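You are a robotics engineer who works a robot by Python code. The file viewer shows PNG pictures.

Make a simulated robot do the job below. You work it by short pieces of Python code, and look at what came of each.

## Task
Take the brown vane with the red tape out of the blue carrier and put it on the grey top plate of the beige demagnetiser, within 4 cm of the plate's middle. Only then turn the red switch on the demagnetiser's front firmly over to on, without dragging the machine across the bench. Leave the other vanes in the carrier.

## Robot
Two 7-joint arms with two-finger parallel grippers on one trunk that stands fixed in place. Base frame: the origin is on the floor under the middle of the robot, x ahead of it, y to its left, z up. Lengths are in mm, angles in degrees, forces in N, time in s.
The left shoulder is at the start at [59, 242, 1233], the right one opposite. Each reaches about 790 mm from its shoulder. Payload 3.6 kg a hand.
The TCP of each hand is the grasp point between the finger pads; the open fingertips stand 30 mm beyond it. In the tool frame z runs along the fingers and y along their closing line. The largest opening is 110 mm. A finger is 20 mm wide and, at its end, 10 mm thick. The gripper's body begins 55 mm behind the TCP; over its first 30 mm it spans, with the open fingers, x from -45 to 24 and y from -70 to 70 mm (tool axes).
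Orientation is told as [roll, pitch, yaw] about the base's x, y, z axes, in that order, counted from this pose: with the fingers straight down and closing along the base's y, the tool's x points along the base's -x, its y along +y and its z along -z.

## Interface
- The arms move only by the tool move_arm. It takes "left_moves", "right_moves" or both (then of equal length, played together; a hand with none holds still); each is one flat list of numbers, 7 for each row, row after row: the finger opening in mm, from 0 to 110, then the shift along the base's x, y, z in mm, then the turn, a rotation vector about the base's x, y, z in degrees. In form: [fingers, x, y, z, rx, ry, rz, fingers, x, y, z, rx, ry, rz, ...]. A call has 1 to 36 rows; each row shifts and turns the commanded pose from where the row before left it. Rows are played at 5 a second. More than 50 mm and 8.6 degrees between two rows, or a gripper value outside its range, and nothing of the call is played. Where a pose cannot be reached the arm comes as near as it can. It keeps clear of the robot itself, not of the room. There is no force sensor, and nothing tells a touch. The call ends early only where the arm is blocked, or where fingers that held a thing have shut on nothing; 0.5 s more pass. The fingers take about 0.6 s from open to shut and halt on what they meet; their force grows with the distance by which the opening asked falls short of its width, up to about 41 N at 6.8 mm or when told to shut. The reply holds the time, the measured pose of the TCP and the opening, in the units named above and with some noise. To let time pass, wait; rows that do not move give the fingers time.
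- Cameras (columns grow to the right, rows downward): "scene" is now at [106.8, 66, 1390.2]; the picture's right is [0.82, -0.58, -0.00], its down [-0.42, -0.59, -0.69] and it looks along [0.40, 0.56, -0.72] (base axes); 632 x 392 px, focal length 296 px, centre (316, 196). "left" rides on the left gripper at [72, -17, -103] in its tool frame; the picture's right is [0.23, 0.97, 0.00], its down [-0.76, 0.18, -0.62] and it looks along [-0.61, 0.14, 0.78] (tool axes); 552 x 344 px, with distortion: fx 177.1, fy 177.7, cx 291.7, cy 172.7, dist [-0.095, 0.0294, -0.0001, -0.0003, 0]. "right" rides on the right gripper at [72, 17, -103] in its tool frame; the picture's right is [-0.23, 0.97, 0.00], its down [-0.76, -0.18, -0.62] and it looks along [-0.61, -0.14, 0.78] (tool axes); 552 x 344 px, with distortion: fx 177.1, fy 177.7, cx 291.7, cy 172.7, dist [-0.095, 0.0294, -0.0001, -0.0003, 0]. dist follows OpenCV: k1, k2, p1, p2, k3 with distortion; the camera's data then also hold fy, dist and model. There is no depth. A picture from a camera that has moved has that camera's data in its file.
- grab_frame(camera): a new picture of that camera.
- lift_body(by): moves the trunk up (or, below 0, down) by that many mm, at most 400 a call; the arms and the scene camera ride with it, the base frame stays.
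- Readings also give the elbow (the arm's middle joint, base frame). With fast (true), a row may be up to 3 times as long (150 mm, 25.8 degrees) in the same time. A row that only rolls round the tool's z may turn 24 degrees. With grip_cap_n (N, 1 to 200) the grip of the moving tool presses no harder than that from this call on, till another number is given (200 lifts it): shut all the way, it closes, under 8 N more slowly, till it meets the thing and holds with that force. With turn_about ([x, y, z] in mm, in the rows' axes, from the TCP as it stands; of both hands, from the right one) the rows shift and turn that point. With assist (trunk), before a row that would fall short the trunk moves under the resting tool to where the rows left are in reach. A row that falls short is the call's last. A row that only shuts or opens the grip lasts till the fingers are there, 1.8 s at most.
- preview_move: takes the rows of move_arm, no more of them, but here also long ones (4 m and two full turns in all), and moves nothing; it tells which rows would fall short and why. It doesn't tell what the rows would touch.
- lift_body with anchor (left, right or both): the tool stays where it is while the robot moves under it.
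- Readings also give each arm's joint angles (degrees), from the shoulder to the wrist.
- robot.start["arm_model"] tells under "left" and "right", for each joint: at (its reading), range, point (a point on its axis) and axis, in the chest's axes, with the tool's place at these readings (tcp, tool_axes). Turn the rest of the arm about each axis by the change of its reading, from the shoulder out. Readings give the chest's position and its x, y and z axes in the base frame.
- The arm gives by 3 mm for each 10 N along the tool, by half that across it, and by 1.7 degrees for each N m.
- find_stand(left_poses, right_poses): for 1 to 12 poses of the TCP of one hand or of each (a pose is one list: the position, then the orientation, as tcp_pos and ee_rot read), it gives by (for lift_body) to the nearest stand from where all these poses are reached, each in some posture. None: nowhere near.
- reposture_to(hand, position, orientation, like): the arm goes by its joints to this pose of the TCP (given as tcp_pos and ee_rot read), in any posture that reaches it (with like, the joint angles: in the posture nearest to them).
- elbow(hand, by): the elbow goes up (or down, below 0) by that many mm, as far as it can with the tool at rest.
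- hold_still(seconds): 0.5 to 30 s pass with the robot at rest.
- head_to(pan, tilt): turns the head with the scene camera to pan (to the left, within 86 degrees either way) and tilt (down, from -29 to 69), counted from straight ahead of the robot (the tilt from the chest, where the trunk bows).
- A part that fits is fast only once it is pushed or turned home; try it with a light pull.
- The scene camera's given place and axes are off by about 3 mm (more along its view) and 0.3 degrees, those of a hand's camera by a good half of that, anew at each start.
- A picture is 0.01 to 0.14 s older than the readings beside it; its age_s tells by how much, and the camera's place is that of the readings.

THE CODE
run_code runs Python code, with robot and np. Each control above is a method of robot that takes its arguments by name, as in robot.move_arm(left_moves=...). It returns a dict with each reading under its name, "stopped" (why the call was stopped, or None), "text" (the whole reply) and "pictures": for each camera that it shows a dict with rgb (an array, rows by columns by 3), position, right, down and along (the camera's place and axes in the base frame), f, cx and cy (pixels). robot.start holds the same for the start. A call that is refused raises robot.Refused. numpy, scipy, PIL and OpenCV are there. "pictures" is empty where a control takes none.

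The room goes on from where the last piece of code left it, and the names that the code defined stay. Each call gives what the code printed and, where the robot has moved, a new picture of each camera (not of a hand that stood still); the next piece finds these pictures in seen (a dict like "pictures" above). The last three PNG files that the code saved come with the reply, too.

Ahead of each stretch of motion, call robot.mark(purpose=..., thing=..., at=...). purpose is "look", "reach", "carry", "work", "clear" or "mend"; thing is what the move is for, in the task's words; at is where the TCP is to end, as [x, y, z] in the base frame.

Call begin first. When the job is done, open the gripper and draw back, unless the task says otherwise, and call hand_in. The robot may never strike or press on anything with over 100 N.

Request:
begin()

```text
The code runs in /workdir/runs/start0.
clock: 0.0
left_tcp_pos: [389.7, 416.4, 1259.3]
left_ee_rot: [0.0, -0.2, 0.0]
left_opening: 110.1
left_joint angles: [-1.6, 125.3, 20.4, 99.7, 163.9, -114.1, 57.4]
left_elbow: [110.8, 490.9, 1415.5]
right_tcp_pos: [406.5, 60.7, 1180.3]
right_ee_rot: [0.0, 0.0, 0.0]
right_opening: 109.7
right_joint angles: [119.5, 1.8, -91.8, 85.3, -102.6, 110.8, -132.7]
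right_elbow: [343.6, -222.3, 1355.5]
trunk travel left (down, up): [-348.0, 415.0]
chest position: [39.5, -0.3, 1235.4]
chest axes: [[0.9941, -0.0004, -0.1082], [0.0004, 1.0, -0.0002], [0.1082, 0.0002, 0.9941]]
head pan, tilt: [54.9, 46.3]
at 0 s; pictures: scene, right, left
```

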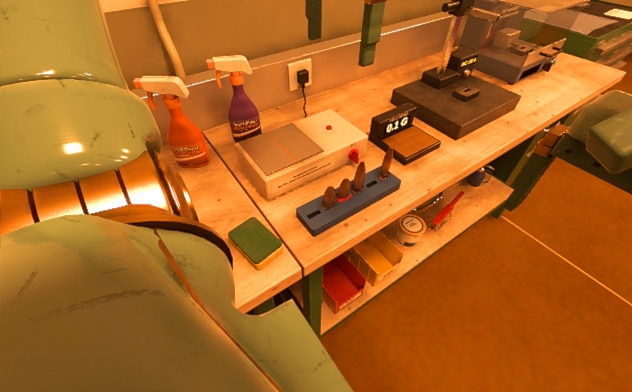

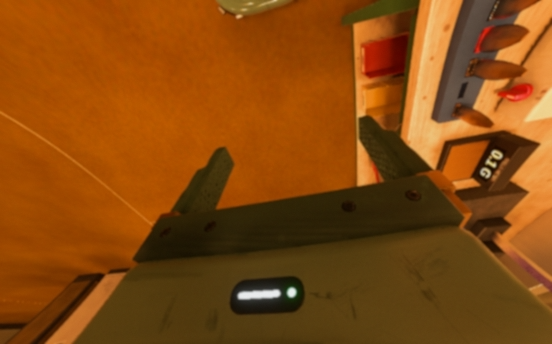

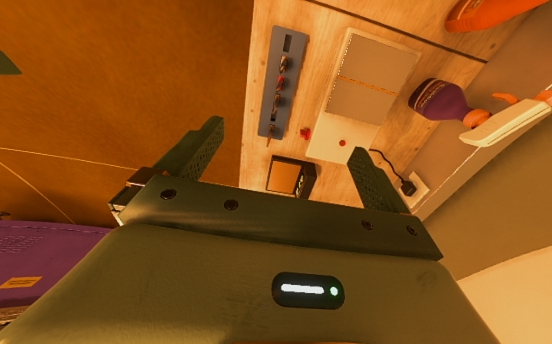

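```python
from PIL import Image
import cv2, json
S=robot.start
print(S.keys())
for k,v in S['pictures'].items():
    print(k,{a:(b if a!='rgb' else b.shape) for a,b in v.items()})
print(S['arm_model'])
def crop(p,box,scale,name):
    im=Image.fromarray(p['rgb']).crop(box)
    im=im.resize((im.width*scale,im.height*scale),Image.BICUBIC); im.save(name)
P=S['pictures']
crop(P['scene'],(220,90,450,260),5,'a.png')
crop(P['left'],(230,10,450,200),5,'b.png')
crop(P['right'],(400,0,552,200),5,'c.png')
```

```text
dict_keys(['stopped', 'text', 'clock', 'left_tcp_pos', 'left_ee_rot', 'left_opening', 'left_joint angles', 'left_elbow', 'right_tcp_pos', 'right_ee_rot', 'right_opening', 'right_joint angles', 'right_elbow', 'trunk travel left (down, up)', 'chest position', 'chest axes', 'head pan, tilt', 'pictures', 'arm_model'])
scene {'position': array([ 106.8,   66. , 1390.2]), 'right': array([ 8.177e-01, -5.756e-01, -2.000e-04]), 'down': array([-0.4164, -0.5912, -0.6907]), 'along': array([ 0.3975,  0.5649, -0.7231]), 'f': 295.8, 'cx': 316.0, 'cy': 196.0, 'age_s': 0.088, 'rgb': (392, 632, 3)}
right {'position': array([ 332.6,   78.2, 1285.1]), 'right': array([0.2281, 0.9736, 0.0012]), 'down': array([ 0.7626, -0.1794,  0.6216]), 'along': array([ 0.6054, -0.1408, -0.7834]), 'f': 177.1, 'cx': 291.7, 'cy': 172.7, 'fy': 177.7, 'dist': array([-0.095 ,  0.0294, -0.0001, -0.0003,  0.    ]), 'model': 'radial', 'age_s': 0.088, 'rgb': (344, 552, 3)}
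left {'position': array([ 317.5,  398.1, 1362. ]), 'right': array([-2.280e-01,  9.737e-01,  8.000e-04]), 'down': array([0.7611, 0.1777, 0.6239]), 'along': array([ 0.6073,  0.1428, -0.7816]), 'f': 177.1, 'cx': 291.7, 'cy': 172.7, 'fy': 177.7, 'dist': array([-0.095 ,  0.0294, -0.0001, -0.0003,  0.    ]), 'model': 'radial', 'age_s': 0.092, 'rgb': (344, 552, 3)}
{'left': {'at': [-1.55, 125.27, 20.42, 99.7, 163.86, -114.13, 57.39], 'range': [[-66.0, 170.0], [-23.0, 147.0], [-147.0, 147.0], [2.0, 144.0], [-164.0, 164.0], [-164.0, 164.0], [-172.0, 172.0]], 'point': [[19.4, 173.4, 0.3], [19.4, 241.4, 0.3], [20.9, 317.9, 54.3], [51.7, 490.3, 188.0], [142.4, 481.8, 220.5], [324.2, 415.9, 251.6], [330.2, 416.0, 196.9]], 'axis': [[0.0, -1.0, -0.0002], [0.9996, 0.0, -0.0266], [-0.0154, -0.8163, -0.5774], [0.3284, 0.5413, -0.774], [-0.9283, 0.3361, -0.1588], [-0.7794, -0.4676, 0.4169], [-0.1095, -0.0008, 0.994]], 'slides': [False, False, False, False, False, False, False], 'tcp': [345.0, 416.1, 62.7], 'tool_axes': [[-0.994, -0.0008, -0.1095], [-0.0009, 1.0, 0.0007], [0.1095, 0.0008, -0.994]]}, 'right': {'at': [119.46, 1.84, -91.83, 85.3, -102.65, 110.78, -132.65], 'range': [[-66.0, 170.0], [-23.0, 147.0], [-147.0, 147.0], [2.0, 144.0], [-164.0, 164.0], [-164.0, 164.0], [-172.0, 172.0]], 'point': [[19.4, -173.9, 0.2], [19.4, -242.0, 0.2], [100.9, -245.0, 46.2], [292.1, -222.9, 153.3], [327.9, -134.7, 170.3], [350.4, 59.8, 175.9], [356.3, 59.8, 121.2]], 'axis': [[0.0, -1.0, -0.0002], [0.4922, 0.0002, -0.8705], [0.87, -0.0322, 0.492], [-0.4911, 0.0317, 0.8705], [0.1148, 0.993, 0.0286], [-0.5791, 0.5869, -0.5658], [0.1079, 0.0002, -0.9942]], 'slides': [False, False, False, False, False, False, False], 'tcp': [370.9, 59.8, -13.0], 'tool_axes': [[-0.9942, 0.0002, -0.1079], [0.0002, 1.0, 0.0002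], [0.1079, 0.0002, -0.9942]]}}
at 0 s; pictures: a.png, b.png, c.png
```

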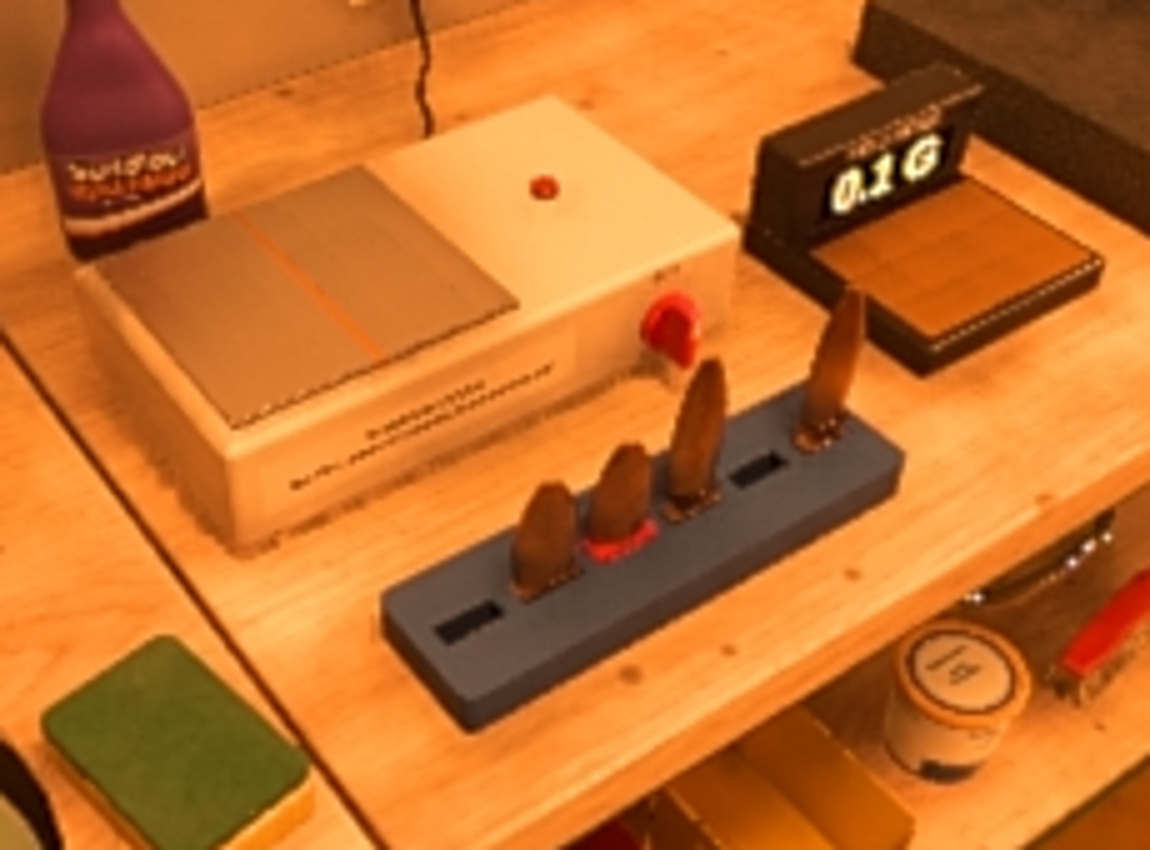

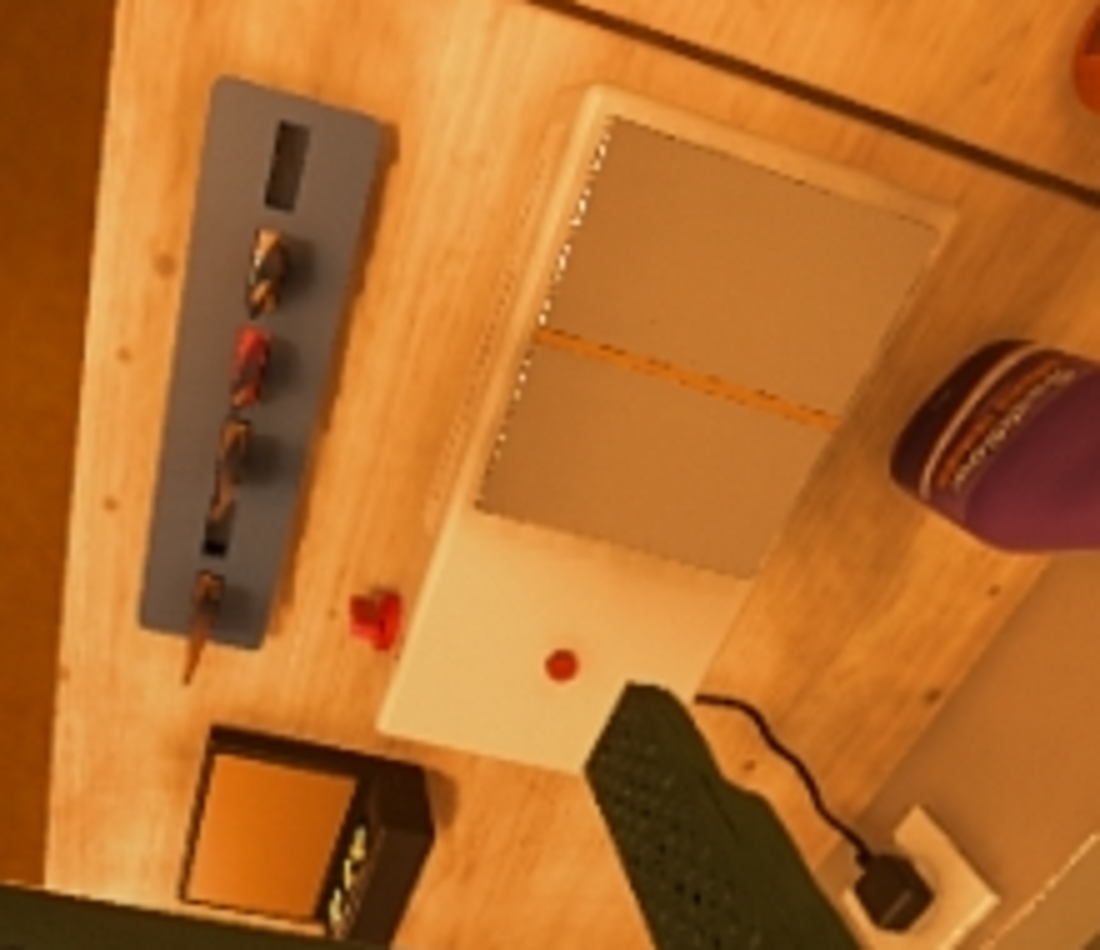

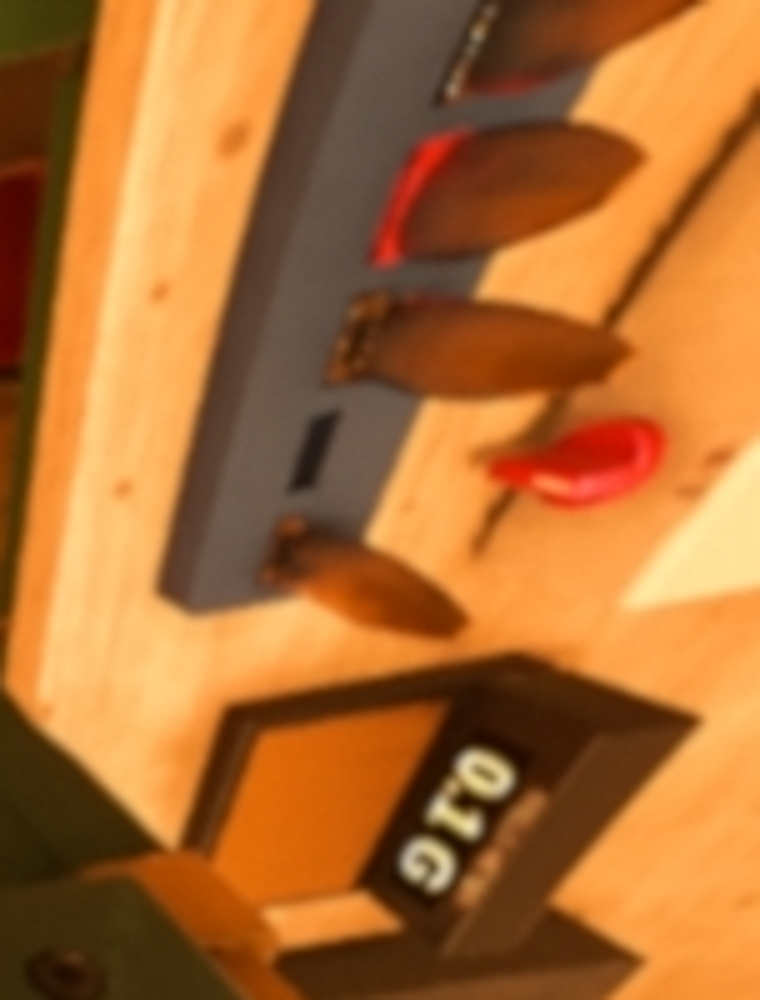

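```python
def ray(p,uv):
    u,v=uv
    if 'dist' in p:
        K=np.array([[p['f'],0,p['cx']],[0,p['fy'],p['cy']],[0,0,1]])
        x,y=cv2.undistortPointsIter(np.array([[[u,v]]],float),K,np.array(p['dist']),None,None,(3,100,1e-9))[0,0]
    else:
        x=(u-p['cx'])/p['f']; y=(v-p['cy'])/p['f']
    d=x*np.array(p['right'])+y*np.array(p['down'])+np.array(p['along'])
    return np.array(p['position']),d/np.linalg.norm(d)
def proj(p,X):
    d=np.array(X,float)-p['position']
    c=np.array([d@p['right'],d@p['down'],d@p['along']])
    x,y=c[0]/c[2],c[1]/c[2]
    if 'dist' in p:
        k1,k2,p1,p2,k3=p['dist']; r2=x*x+y*y; s=1+k1*r2+k2*r2*r2+k3*r2**3
        x,y=x*s+2*p1*x*y+p2*(r2+2*x*x),y*s+p1*(r2+2*y*y)+2*p2*x*y
        return np.array([p['cx']+p['f']*x,p['cy']+p['fy']*y])
    return np.array([p['cx']+p['f']*x,p['cy']+p['f']*y])
def tri(*obs):
    A=np.zeros((3,3));b=np.zeros(3)
    for p,uv in obs:
        o,d=ray(p,uv);M=np.eye(3)-np.outer(d,d);A+=M;b+=M@o
    X=np.linalg.solve(A,b)
    return X.round(1),[ (proj(p,X)-uv).round(1).tolist() for p,uv in obs]
def onz(p,uv,z):
    o,d=ray(p,uv);return (o+d*(z-o[2])/d[2]).round(1)
def un(box,s): return lambda x,y:(box[0]+x/s-0.5,box[1]+y/s-0.5)
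a=un((220,90),5);b=un((230,10),5);c=un((400,0),5)
s_,l_,r_=P['scene'],P['left'],P['right']
print('plate near-left',tri((s_,a(233,427)),(l_,b(612,115))))
print('plate near-right',tri((s_,a(519,305)),(l_,b(475,508))))
print('plate far-right',tri((s_,a(360,166)),(l_,b(752,579))))
print('plate far-left',tri((s_,a(96,266)),(l_,b(940,229))))
print('lamp',tri((s_,a(544,186)),(l_,b(562,665))))
print('box top near right',tri((s_,a(738,229)),(l_,b(379,729)),(r_,c(622,607))))
print('box top near left',tri((s_,a(230,458)),(l_,b(592,85))))
print('slot1',tri((s_,a(469,620)),(l_,b(287,165))))
print('slot5',tri((s_,a(757,469)),(r_,c(314,451))))
print('knot',tri((s_,a(630,674)),(l_,b(164,264))))
print('knot',tri((s_,a(728,650)),(l_,b(124,354))))
print('knot',tri((s_,a(630,674)),(l_,b(164,264)),(r_,c(233,138))))
print('knot',tri((s_,a(728,650)),(l_,b(124,354)),(r_,c(160,292))))
print('knot',tri((s_,a(852,574)),(l_,b(110,503)),(r_,c(123,489))))
print('tip red',tri((s_,a(635,444)),(r_,c(648,156))))
print('tip 3',tri((s_,a(712,357)),(r_,c(635,350))))
print('tip 4',tri((s_,a(856,286)),(r_,c(468,628)),(l_,b(187,684))))
print('switch',tri((s_,a(672,325)),(r_,c(600,460)),(l_,b(378,618))))
```

```text
plate near-left (array([284.5, 500.3, 975.1]), [[-0.3, -0.1], [-0.3, 0.3]])
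plate near-right (array([433. , 500.6, 972.4]), [[-0.0, -0.0], [-0.0, 0.0]])
plate far-right (array([432.9, 639.6, 973.6]), [[-0.3, -0.0], [-0.4, 0.2]])
plate far-left (array([285.1, 636.8, 975.7]), [[-0.7, -0.2], [-1.0, 0.5]])
lamp (array([496.8, 567.9, 975.8]), [[-0.2, 0.0], [-0.2, 0.2]])
box top near right (array([554.4, 489.6, 972.9]), [[-0.8, -0.4], [-0.3, -0.4], [-1.4, 1.0]])
box top near left (array([277.5, 491.7, 967.9]), [[-0.3, -0.0], [-0.3, 0.3]])
slot1 (array([328. , 390.6, 927.1]), [[-0.2, -0.0], [-0.1, 0.2]])
slot5 (array([476.9, 381.8, 938.7]), [[-0.0, -0.4], [-0.6, -0.2]])
knot (array([377.8, 344.2, 903.3]), [[0.0, -0.0], [0.0, -0.0]])
knot (array([420.3, 330.7, 902.6]), [[0.0, -0.0], [0.0, -0.0]])
knot (array([375.8, 343.9, 906.3]), [[-0.6, -0.4], [-0.1, -0.9], [-1.0, 1.8]])
knot (array([418.2, 330.7, 905.8]), [[-0.6, -0.5], [-0.1, -0.7], [-0.9, 1.2]])
knot (array([492.1, 331.8, 905.6]), [[-0.5, -0.6], [-0.1, -0.5], [-0.8, 0.8]])
tip red (array([ 394.1,  373. , 1004.9]), [[-0.0, -0.6], [-1.4, 0.0]])
tip 3 (array([ 434. ,  377.3, 1025.1]), [[-0.0, -0.3], [-0.6, -0.1]])
tip 4 (array([ 523. ,  389.2, 1014.8]), [[-1.0, -0.9], [-1.9, 2.0], [-0.1, -1.3]])
switch (array([504.1, 476.5, 947.6]), [[-0.9, -1.2], [-3.0, 1.6], [-0.2, -0.8]])
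at 0 s; pictures: none, as the robot has not moved
```

```python
def avg(cam,n=8):
    fr=[]
    for i in range(n):
        r=robot.grab_frame(camera=cam); p=r['pictures'][cam]; fr.append(p['rgb'].astype(float))
    q=dict(p); q['rgb']=np.mean(fr,0).round().astype(np.uint8); return q
s0=avg('scene');l0=avg('left');r0=avg('right')
print(robot.grab_frame(camera='scene')['text'])
def crop(p,box,scale,name=None):
    im=Image.fromarray(p['rgb']).crop(box)
    im=im.resize((im.width*scale,im.height*scale),Image.LANCZOS)
    if name: im.save(name)
    return im
crop(s0,(315,135,405,215),12,'a.png')
crop(l0,(255,45,335,155),10,'b.png')
crop(r0,(452,10,552,140),9,'c.png')
```

```text
taken
at 0 s; pictures: a.png, b.png, c.png
```

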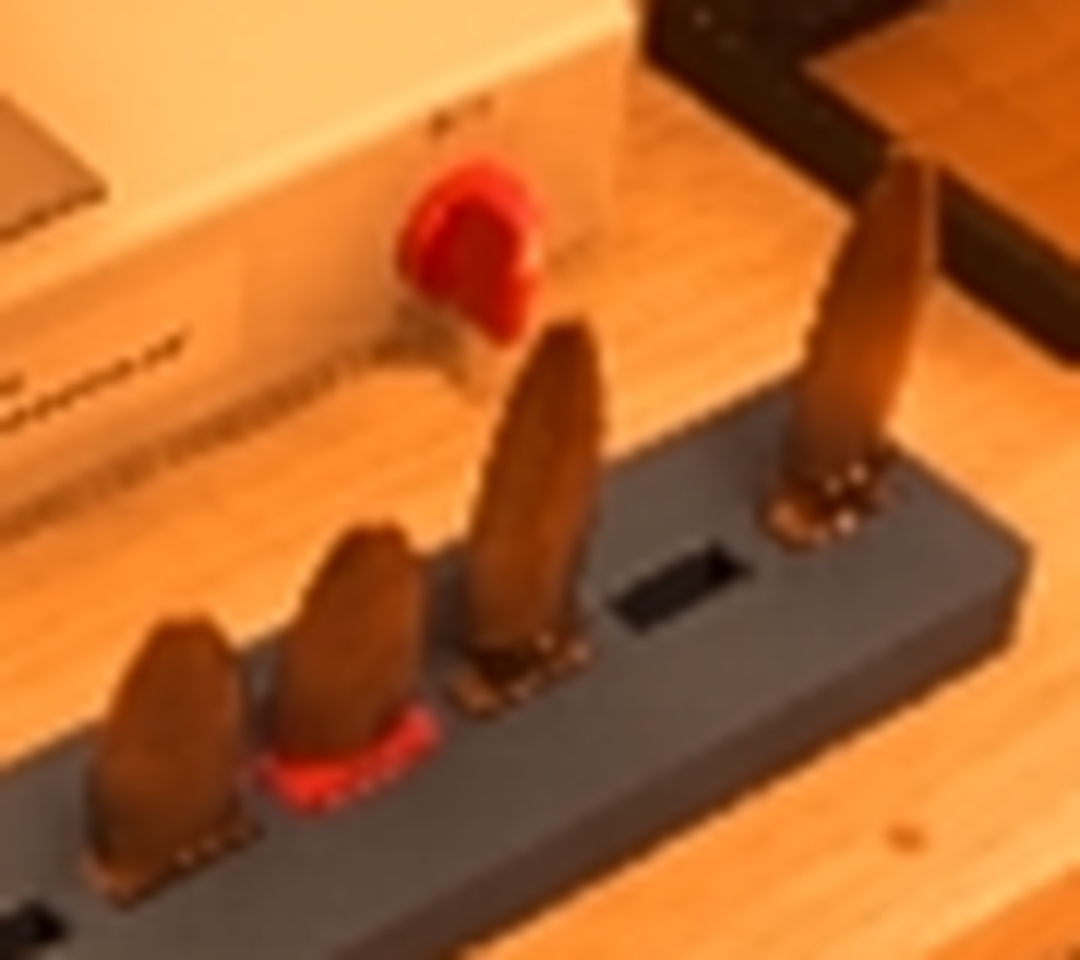

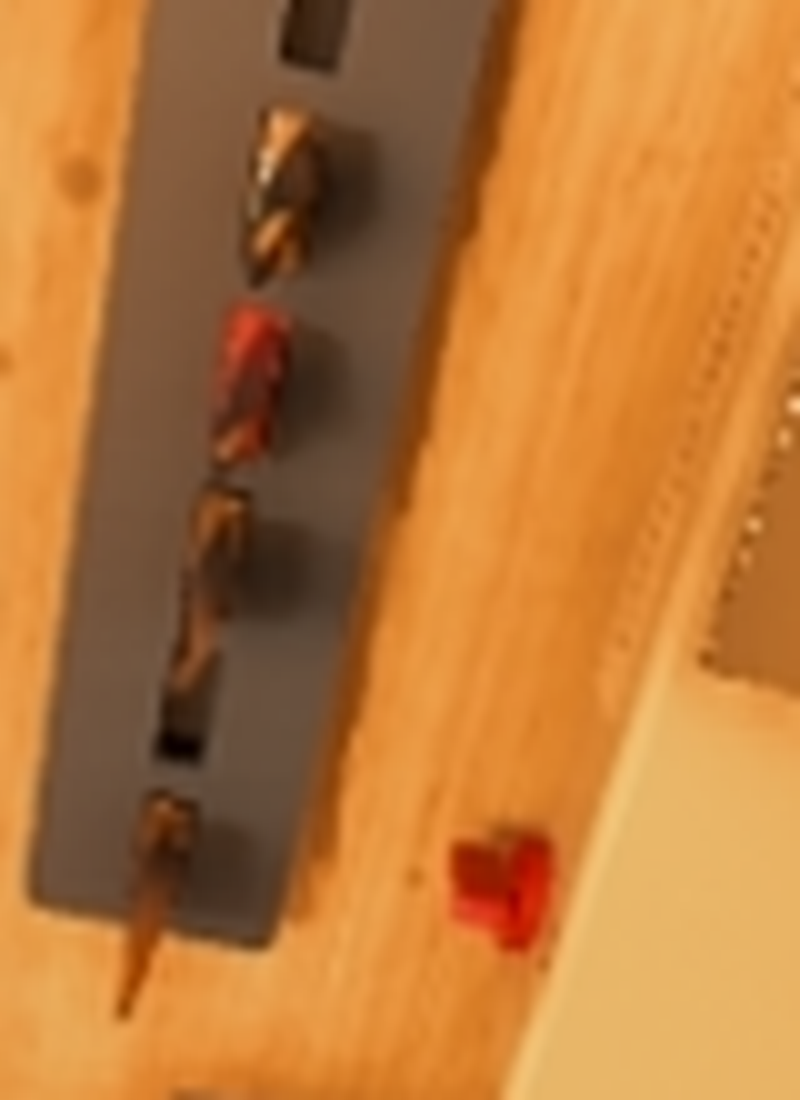

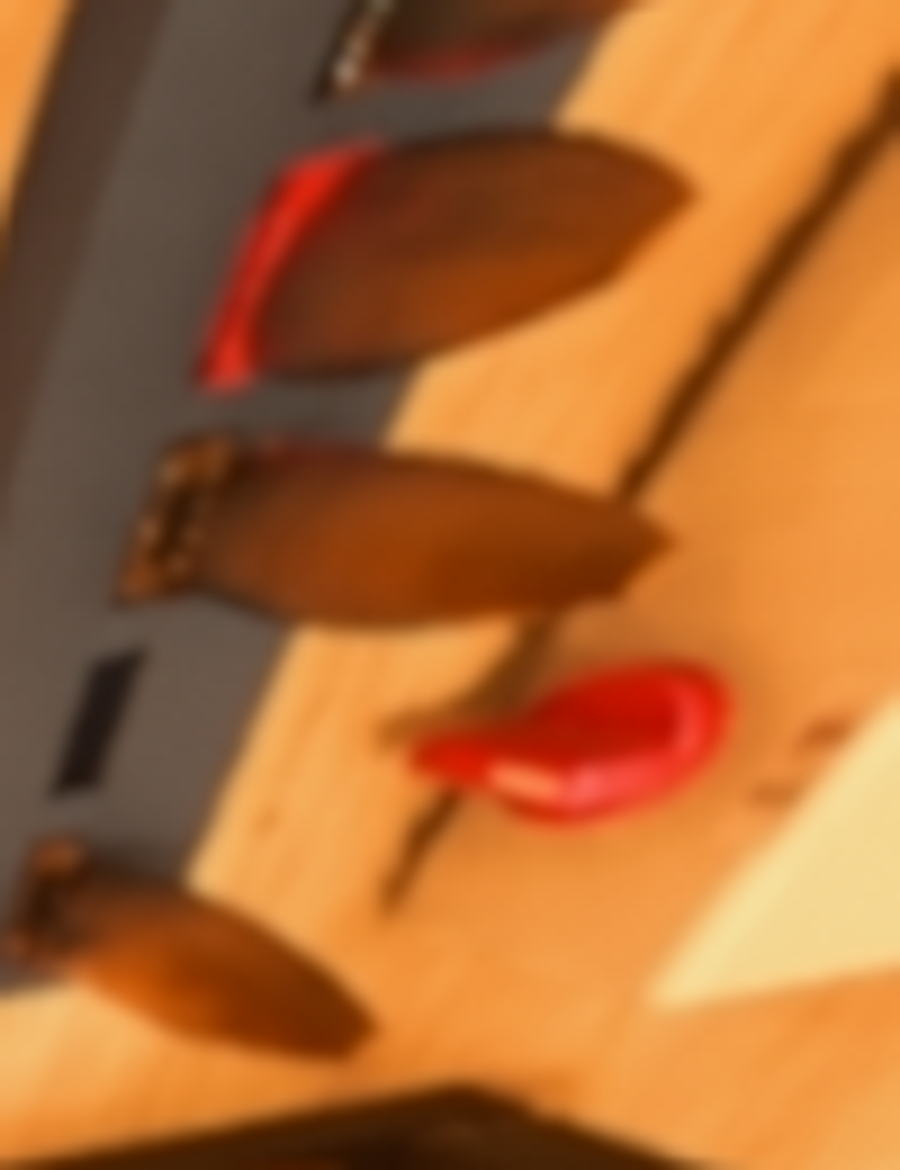

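```python
a2=un((315,135),12);b2=un((255,45),10);c2=un((452,10),9)
print('slot1 corners')
for sa,lb in [((434,627),(280,121)),((447,643),(280,121)),((504,610),(265,207)),((492,598),(293,211)),((434,627),(309,126))]:
    print(tri((s_,a(*sa)),(l_,b(*lb))))
print('slot5 far end',tri((s0,a2(752,572)),(l0,b2(155,757))),tri((s0,a2(722,541)),(l0,b2(201,764))))
for z in (928,):
    print('slot5 scene',[onz(s0,a2(*q),z) for q in [(608,602),(638,632),(752,572),(722,541)]])
    print('carrier left',[onz(l_,b(*q),z) for q in [(217,72),(383,118),(262,650),(139,628)]])
    print('carrier scene',[onz(s_,a(*q),z) for q in [(465,705),(378,595),(908,455)]])
for z in (930,935):
    print('red left',[onz(l0,b2(*q),z) for q in [(232,302),(290,312),(268,463),(212,455)]])
    print('red scene',[onz(s0,a2(*q),z) for q in [(305,808),(260,768),(440,738),(420,705)]])
print('tip4',tri((s0,a2(925,160)),(l0,b2(121,1020))))
print('tip3',tri((s0,a2(585,320)),(l0,b2(178,695))))
print('tipR',tri((s0,a2(405,525)),(l0,b2(218,478))))
print('tip1',tri((s0,a2(212,620)),(l0,b2(255,285))))
def ony(p,uv,y):
    o,d=ray(p,uv);return (o+d*(y-o[1])/d[1]).round(1)
print('tips mid',[ony(s0,a2(*q),y) for q,y in [((188,620),390),((380,524),389),((565,320),388),((908,155),387)]])
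print('red outline',[ony(s0,a2(*q),389) for q in [(280,740),(285,660),(315,590),(350,528),(405,525),(425,590),(420,680)]])
print('meter')
print(tri((s_,a(932,340)),(l_,b(214,754))),tri((s_,a(812,250)),(l_,b(357,779))),tri((s_,a(1092,255)),(l_,b(186,901))))
print(tri((s_,a(762,140)),(l_,b(434,835))),tri((s_,a(797,165)),(l_,b(372,822))),tri((s_,a(922,376)),(l_,b(212,727))))
```

```text
slot1 corners
(array([311.7, 386.5, 938.1]), [[1.2, -0.1], [0.9, -1.1]])
(array([313.7, 384.9, 928. ]), [[-0.0, -0.0], [-0.0, 0.0]])
(array([343.5, 385.6, 927.9]), [[0.4, -0.1], [0.3, -0.3]])
(array([343.7, 396.5, 924.9]), [[-0.2, 0.0], [-0.2, 0.2]])
(array([313.5, 396. , 927.3]), [[-0.5, 0.0], [-0.4, 0.4]])
slot5 far end (array([501.4, 384.5, 925.5]), [[0.2, -0.1], [0.1, -0.1]]) (array([502.7, 395.7, 923.7]), [[-0.4, 0.1], [-0.3, 0.3]])
slot5 scene [array([471.3, 392.3, 928. ]), array([470.5, 383.1, 928. ]), array([498.9, 382.8, 928. ]), array([500.1, 392.4, 928. ])]
carrier left [array([303.6, 357.7, 928. ]), array([303.2, 424.6, 928. ]), array([548. , 424.9, 928. ]), array([549.8, 357.5, 928. ])]
carrier scene [array([301.9, 355.1, 928. ]), array([304.7, 422.7, 928. ]), array([547.2, 355.5, 928. ])]
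red left [array([391.3, 384. , 930. ]), array([390.5, 396.9, 930. ]), array([423.2, 398.5, 930. ]), array([424.4, 385.5, 930. ])]
red scene [array([391.3, 382.5, 930. ]), array([390.7, 394.7, 930. ]), array([421.6, 382. , 930. ]), array([424. , 390.4, 930. ])]
red left [array([390.5, 384.2, 935. ]), array([389.6, 396.9, 935. ]), array([422. , 398.5, 935. ]), array([423.1, 385.7, 935. ])]
red scene [array([388.2, 379.1, 935. ]), array([387.6, 391.1, 935. ]), array([418.2, 378.5, 935. ]), array([420.5, 386.9, 935. ])]
tip4 (array([ 531.6,  389.4, 1006. ]), [[0.2, -0.1], [0.1, -0.2]])
tip3 (array([ 452.3,  389.8, 1007. ]), [[0.4, -0.1], [0.3, -0.3]])
tipR (array([415.6, 389.4, 979.8]), [[0.4, -0.1], [0.2, -0.3]])
tip1 (array([377.1, 390.5, 978.3]), [[1.1, -0.2], [0.8, -0.9]])
tips mid [array([368.9, 390. , 982.9]), array([408.4, 389. , 984. ]), array([ 444.6,  388. , 1011.6]), array([ 522.8,  387. , 1012.1])]
red outline [array([389.9, 389. , 942.6]), array([389.7, 389. , 962.5]), array([395.1, 389. , 976. ]), array([401.7, 389. , 986.6]), array([414.2, 389. , 980.7]), array([420.6, 389. , 961.8]), array([421.9, 389. , 938.8])]
meter
(array([625.2, 411. , 922.3]), [[0.3, -0.2], [0.1, -0.2]]) (array([623.7, 498.3, 925.3]), [[-0.4, 0.2], [-0.3, 0.3]]) (array([749.8, 412. , 922.2]), [[0.5, -0.3], [0.2, -0.4]])
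(array([619.2, 541.2, 971.7]), [[-0.3, 0.1], [-0.2, 0.2]]) (array([607.1, 501.5, 982.8]), [[0.5, -0.3], [0.3, -0.4]]) (array([618.5, 406.9, 904.7]), [[0.1, -0.1], [0.1, -0.1]])
at 0 s; pictures: none, as the robot has not moved
```

```python
from scipy.spatial.transform import Rotation as Rot, Slerp
R0=np.diag([-1.,1,-1])
def rpy2R(e): return Rot.from_euler('xyz',e,degrees=True)
r=robot.preview_move(left_moves=[45,17.6,-26.4,-219,0,0,-12, 45,0,0,-67,0,0,0, 0,0,0,100,0,0,0, 0,-48,179,0,0,0,0, 0,0,0,-35,0,0,0])
print(r['text'])
r=robot.preview_move(left_moves=[45,17.6,-26.4,-219,0,0,0, 45,100,75,0,0,0,0, 45,0,0,-70,0,0,0, 45,0,0,0,0,-45,0, 45,0,0,0,0,90,0])
print(r['text'])
print(r.keys())
```

```text
every row is in reach
left hand would fall short: row 5 (row 5: joint 1, 5 at its end (1 is at the shoulder); short by 2.0 mm and 26.0 degrees; the last pose is in reach with the trunk moved by -200.0 mm; with assist the robot looks for a place from which the rows are in reach)
dict_keys(['stopped', 'text', 'left hand would fall short', 'pictures'])
at 0 s; pictures: scene
```

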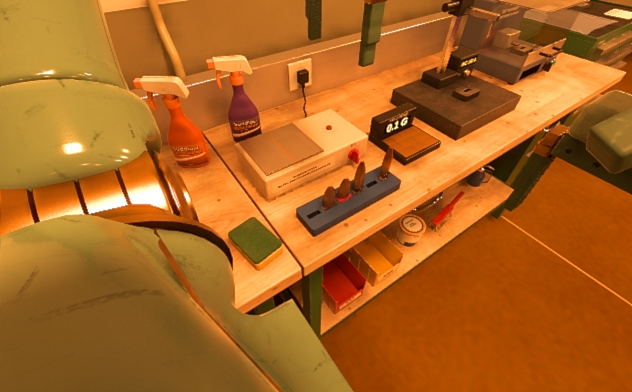

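```python
cur={'p':np.array(S['left_tcp_pos'],float),'R':rpy2R(S['left_ee_rot']),'g':110.}
def rows_from(poses,st=None):
    st=st or cur
    p,R=st['p'],st['R'];out=[]
    for (q,Q,g) in poses:
        out+= [float(g),*(np.array(q)-p).tolist(),*(Q*R.inv()).as_rotvec(degrees=True).tolist()]
        p,R=np.array(q,float),Q
    return out
def line(q,Q,g,n,st=None,ease=True):
    st=st or cur
    q=np.array(q,float);out=[];rv=(Q*st['R'].inv()).as_rotvec()
    for i in range(1,n+1):
        t=i/n; s=(0.5*t+0.5*(1-np.cos(np.pi*t))/2) if ease else t
        out.append((st['p']+(q-st['p'])*s,Rot.from_rotvec(rv*s)*st['R'],st['g']+(g-st['g'])*t))
    return out
def last(poses): return {'p':np.array(poses[-1][0],float),'R':poses[-1][1],'g':poses[-1][2]}
def play(poses,**kw):
    global res
    res=robot.move_arm(left_moves=rows_from(poses),**kw)
    cur.update(last(poses)); print(res['text']); return res
robot.mark(purpose='reach',thing='brown vane with the red tape',at=[407,390,973])
play(line([407.3,390,1035],rpy2R([0,0,-10]),45,7))
l1=avg('left');s1=avg('scene')
print(l1['position'])
crop(l1,(200,20,440,220),5,'a.png')
```

```text
clock: 1.9
left_tcp_pos: [407.9, 388.9, 1034.7]
left_ee_rot: [0.0, 0.0, -10.0]
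left_opening: 45.2
left_joint angles: [-33.1, 115.5, 25.4, 113.3, 125.2, -80.0, 47.5]
left_elbow: [171.0, 516.4, 1328.5]
right_tcp_pos: [406.1, 61.0, 1180.6]
right_ee_rot: [0.0, 0.1, 0.0]
right_opening: 109.7
right_joint angles: [119.5, 1.8, -91.8, 85.4, -102.6, 110.8, -132.6]
right_elbow: [343.6, -222.3, 1355.5]
left joints allow a turn about the tool's z of: [230.0, -150.0]
trunk travel left (down, up): [-348.0, 415.0]
chest position: [39.5, -0.3, 1235.7]
chest axes: [[0.9941, 0.0, -0.108], [0.0, 1.0, -0.0002], [0.108, 0.0002, 0.9941]]
head pan, tilt: [54.9, 46.3]
[ 335.8  383.6 1138.3]
at 2 s; pictures: scene, left, a.png
```

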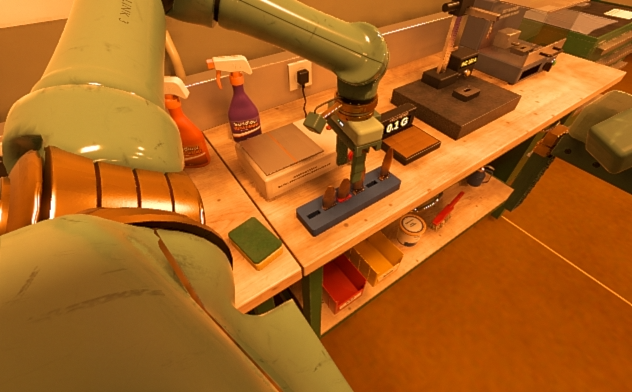

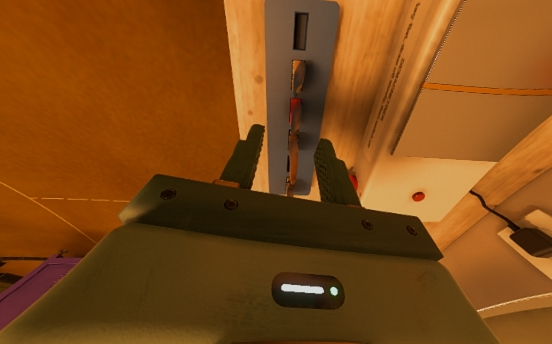

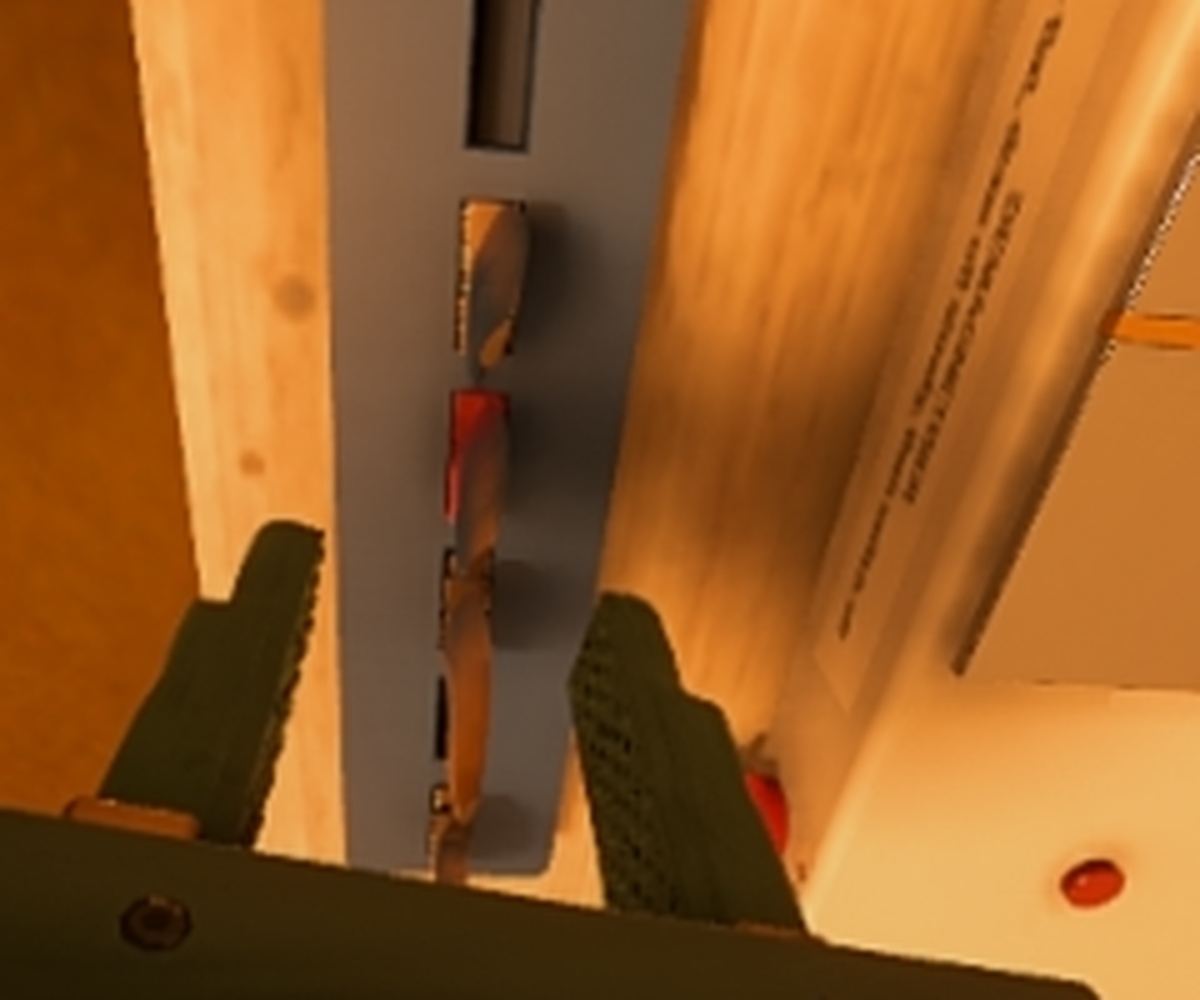

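```python
d=un((200,20),5)
print('red platform',[onz(l1,d(*q),931) for q in [(452,391),(510,392),(446,521)]])
print('v1 platform',[onz(l1,d(*q),931) for q in [(462,200),(526,202),(455,350),(512,352)]])
print('slot1',[onz(l1,d(*q),927) for q in [(466,148),(529,152)]])
print('v1 tip',[onz(l1,d(*q),981) for q in [(510,320),(482,368)]])
print('red tip',[onz(l1,d(*q),982) for q in [(495,548),(470,577)]])
print('plate corner',tri((l1,d(956,673)),(s_,a(519,305)),(l_,b(475,508))))
print('lamp',tri((l1,d(1092,883)),(s_,a(544,186)),(l_,b(562,665))))
crop(l1,(275,50,320,150),12,'a.png')
crop(s1,(315,135,405,215),12,'b.png')
im=crop(l1,(350,0,440,165),8); im.rotate(90+19,expand=True,resample=Image.BICUBIC).save('c.png')
```

```text
red platform [array([392.2, 384.8, 931. ]), array([391.7, 397.9, 931. ]), array([423.5, 384.8, 931. ])]
v1 platform [array([353.9, 384.9, 931. ]), array([353.5, 397.9, 931. ]), array([383.3, 385. , 931. ]), array([383. , 397.6, 931. ])]
slot1 [array([344.9, 385.2, 927. ]), array([344.8, 398. , 927. ])]
v1 tip [array([366.6, 393.5, 981. ]), array([374.5, 389.4, 981. ])]
red tip [array([406.8, 394. , 982. ]), array([413.1, 389.7, 982. ])]
plate corner (array([433.1, 500.5, 973.1]), [[-0.3, -0.6], [0.0, -0.2], [-0.0, 0.1]])
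lamp (array([497.1, 568.2, 975.1]), [[0.2, 0.2], [-0.2, 0.2], [-0.2, 0.2]])
at 2 s; pictures: a.png, b.png, c.png
```

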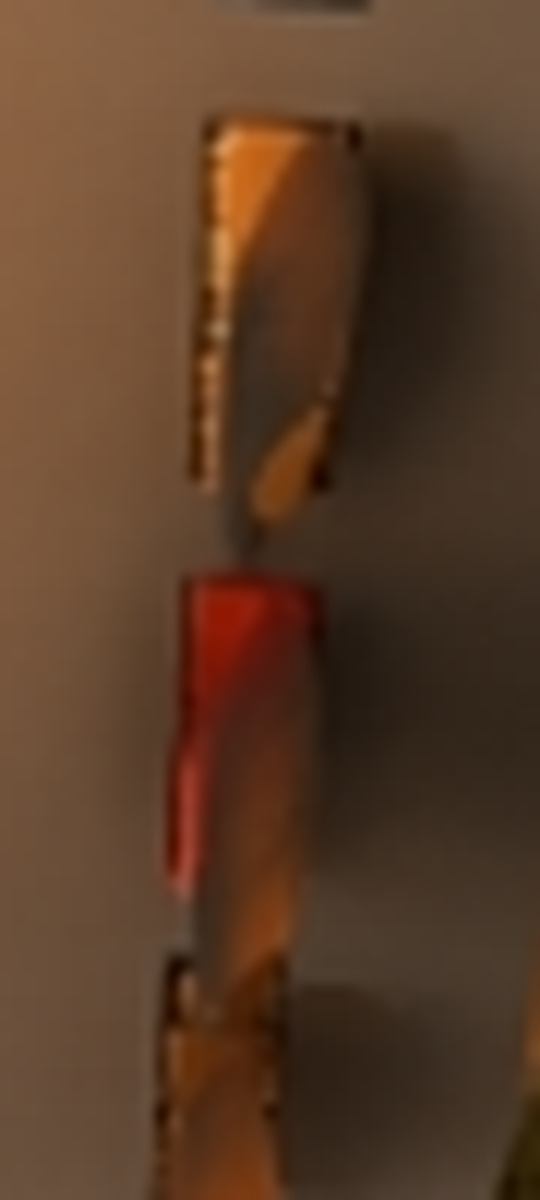

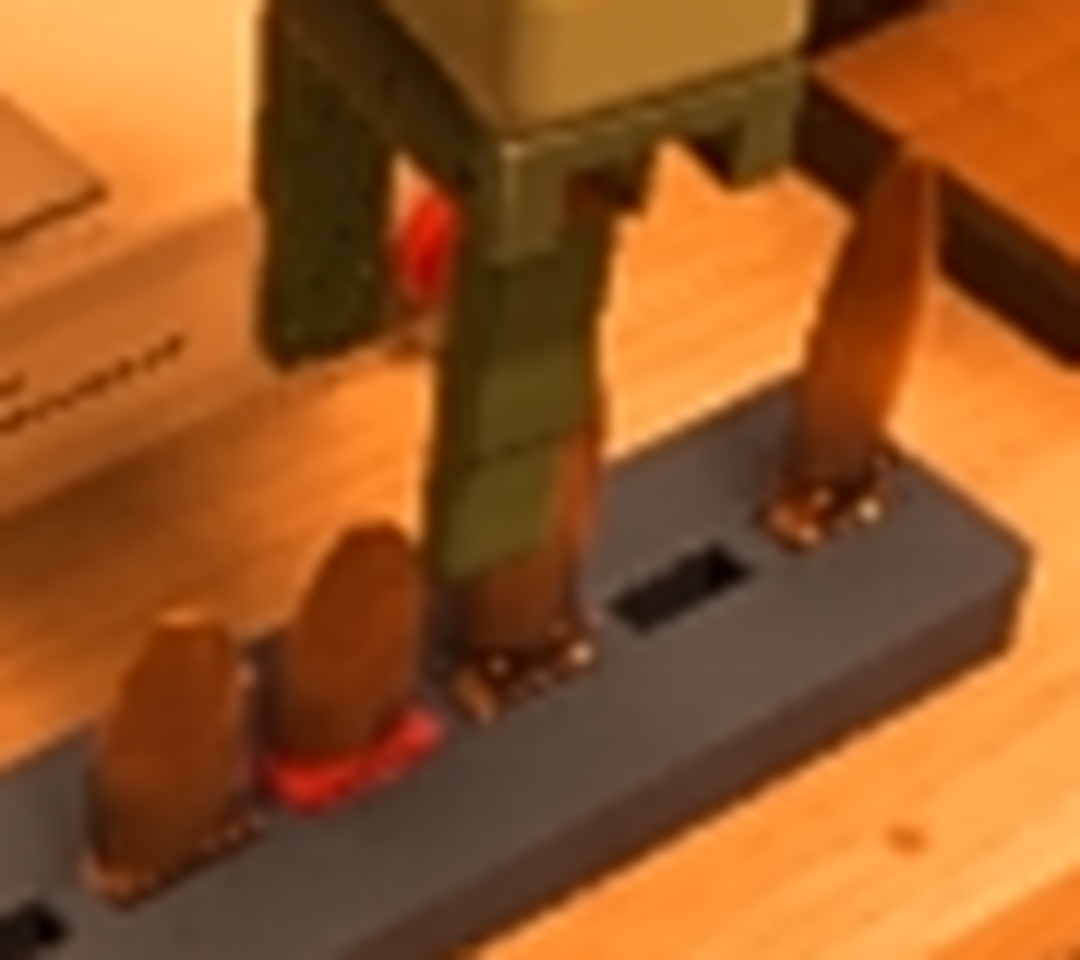

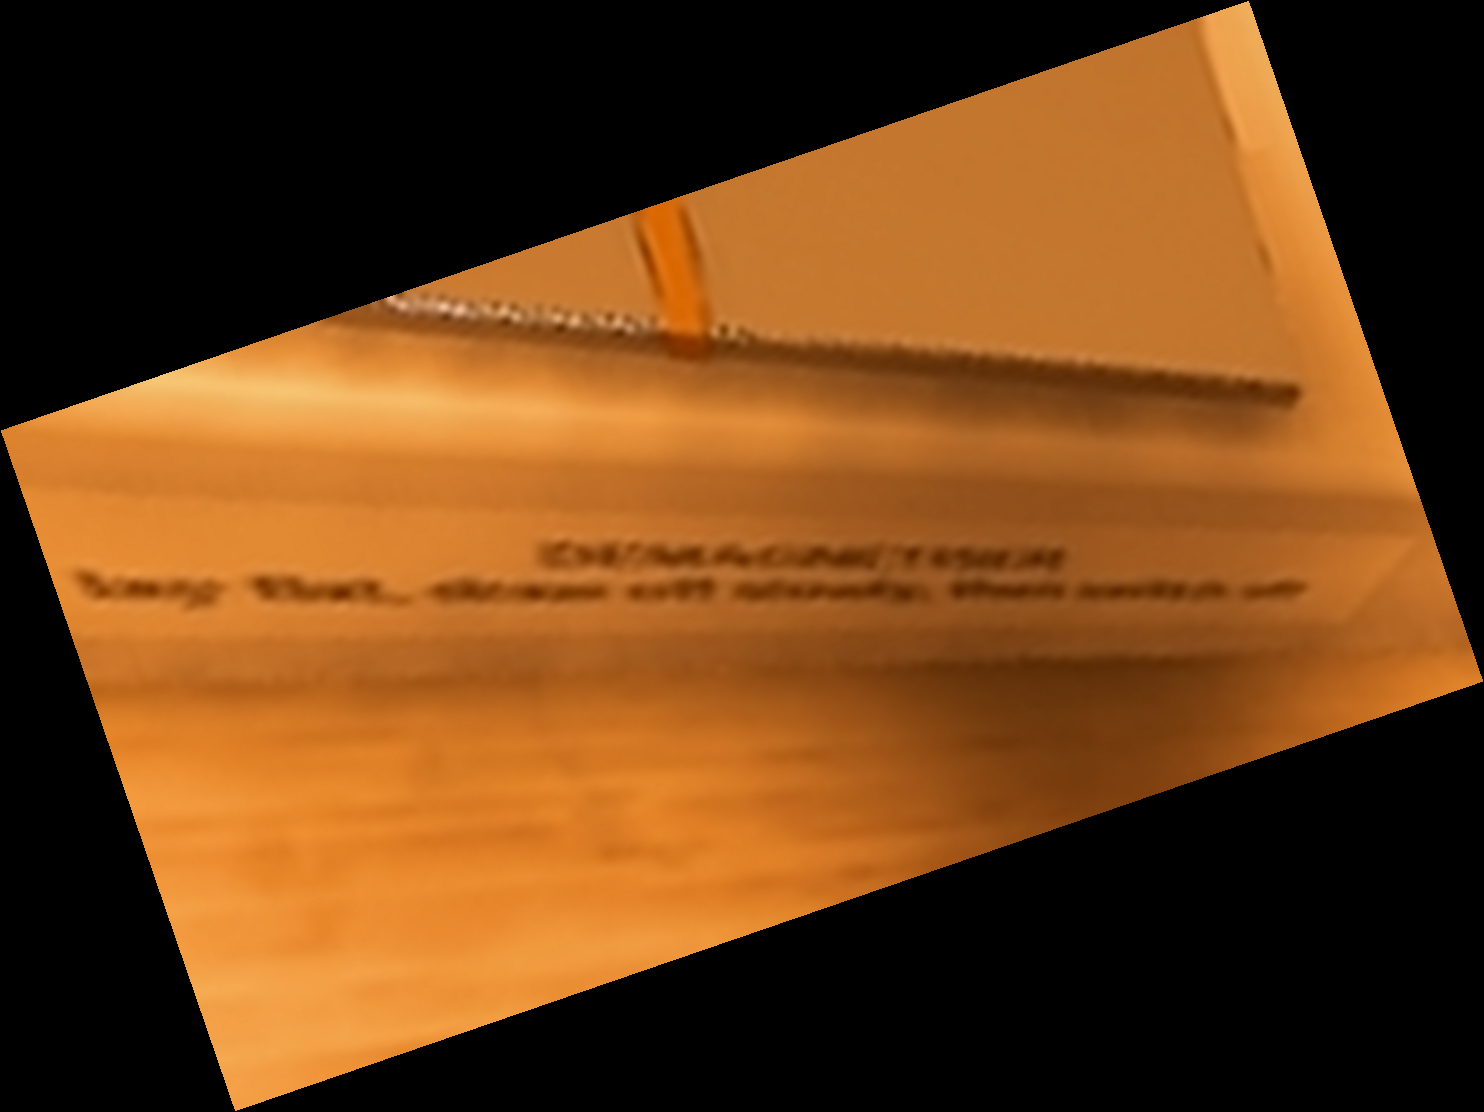

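```python
ps=line([407.4,391.9,969],rpy2R([0,0,-19]),32,4)
play(ps)
l2=avg('left',4)
play([(cur['p'],cur['R'],0)],grip_cap_n=16)
l3=avg('left');s3=avg('scene')
crop(l2,(200,40,440,240),4,'a.png')
crop(l3,(200,40,440,240),4,'b.png')
crop(s3,(280,120,420,240),7,'c.png')
```

```text
clock: 3.9
left_tcp_pos: [406.6, 391.3, 970.1]
left_ee_rot: [-0.2, 0.0, -18.7]
left_opening: 32.5
left_joint angles: [-45.4, 114.7, 27.8, 111.8, 115.1, -70.8, 37.4]
left_elbow: [187.6, 519.8, 1299.2]
right_tcp_pos: [406.5, 61.1, 1180.2]
right_ee_rot: [0.0, 0.1, 0.0]
right_opening: 109.7
right_joint angles: [119.6, 1.8, -91.8, 85.2, -102.6, 110.9, -132.7]
right_elbow: [345.4, -223.7, 1352.8]
left joints allow a turn about the tool's z of: [210.0, -160.0]
trunk travel left (down, up): [-348.0, 415.0]
chest position: [40.1, 1.1, 1234.2]
chest axes: [[0.9941, 0.0, -0.1088], [0.0, 1.0, -0.0002], [0.1088, 0.0002, 0.9941]]
head pan, tilt: [54.9, 46.3]
clock: 5.7
left_tcp_pos: [406.8, 391.6, 970.6]
left_ee_rot: [0.0, 0.0, -18.6]
left_opening: 6.9
left_joint angles: [-45.1, 114.7, 27.6, 112.0, 114.9, -70.8, 37.8]
left_elbow: [187.6, 519.8, 1299.2]
right_tcp_pos: [406.7, 61.0, 1180.1]
right_ee_rot: [0.0, 0.1, 0.0]
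right_opening: 109.7
right_joint angles: [119.6, 1.8, -91.8, 85.2, -102.6, 110.9, -132.7]
right_elbow: [345.4, -223.7, 1352.8]
left joints allow a turn about the tool's z of: [210.0, -160.0]
trunk travel left (down, up): [-348.0, 415.0]
chest position: [40.3, 1.0, 1234.2]
chest axes: [[0.994, -0.0001, -0.1089], [0.0001, 1.0, -0.0002], [0.1089, 0.0002, 0.994]]
head pan, tilt: [54.9, 46.3]
at 6 s; pictures: scene, left, a.png, b.png, c.png
```

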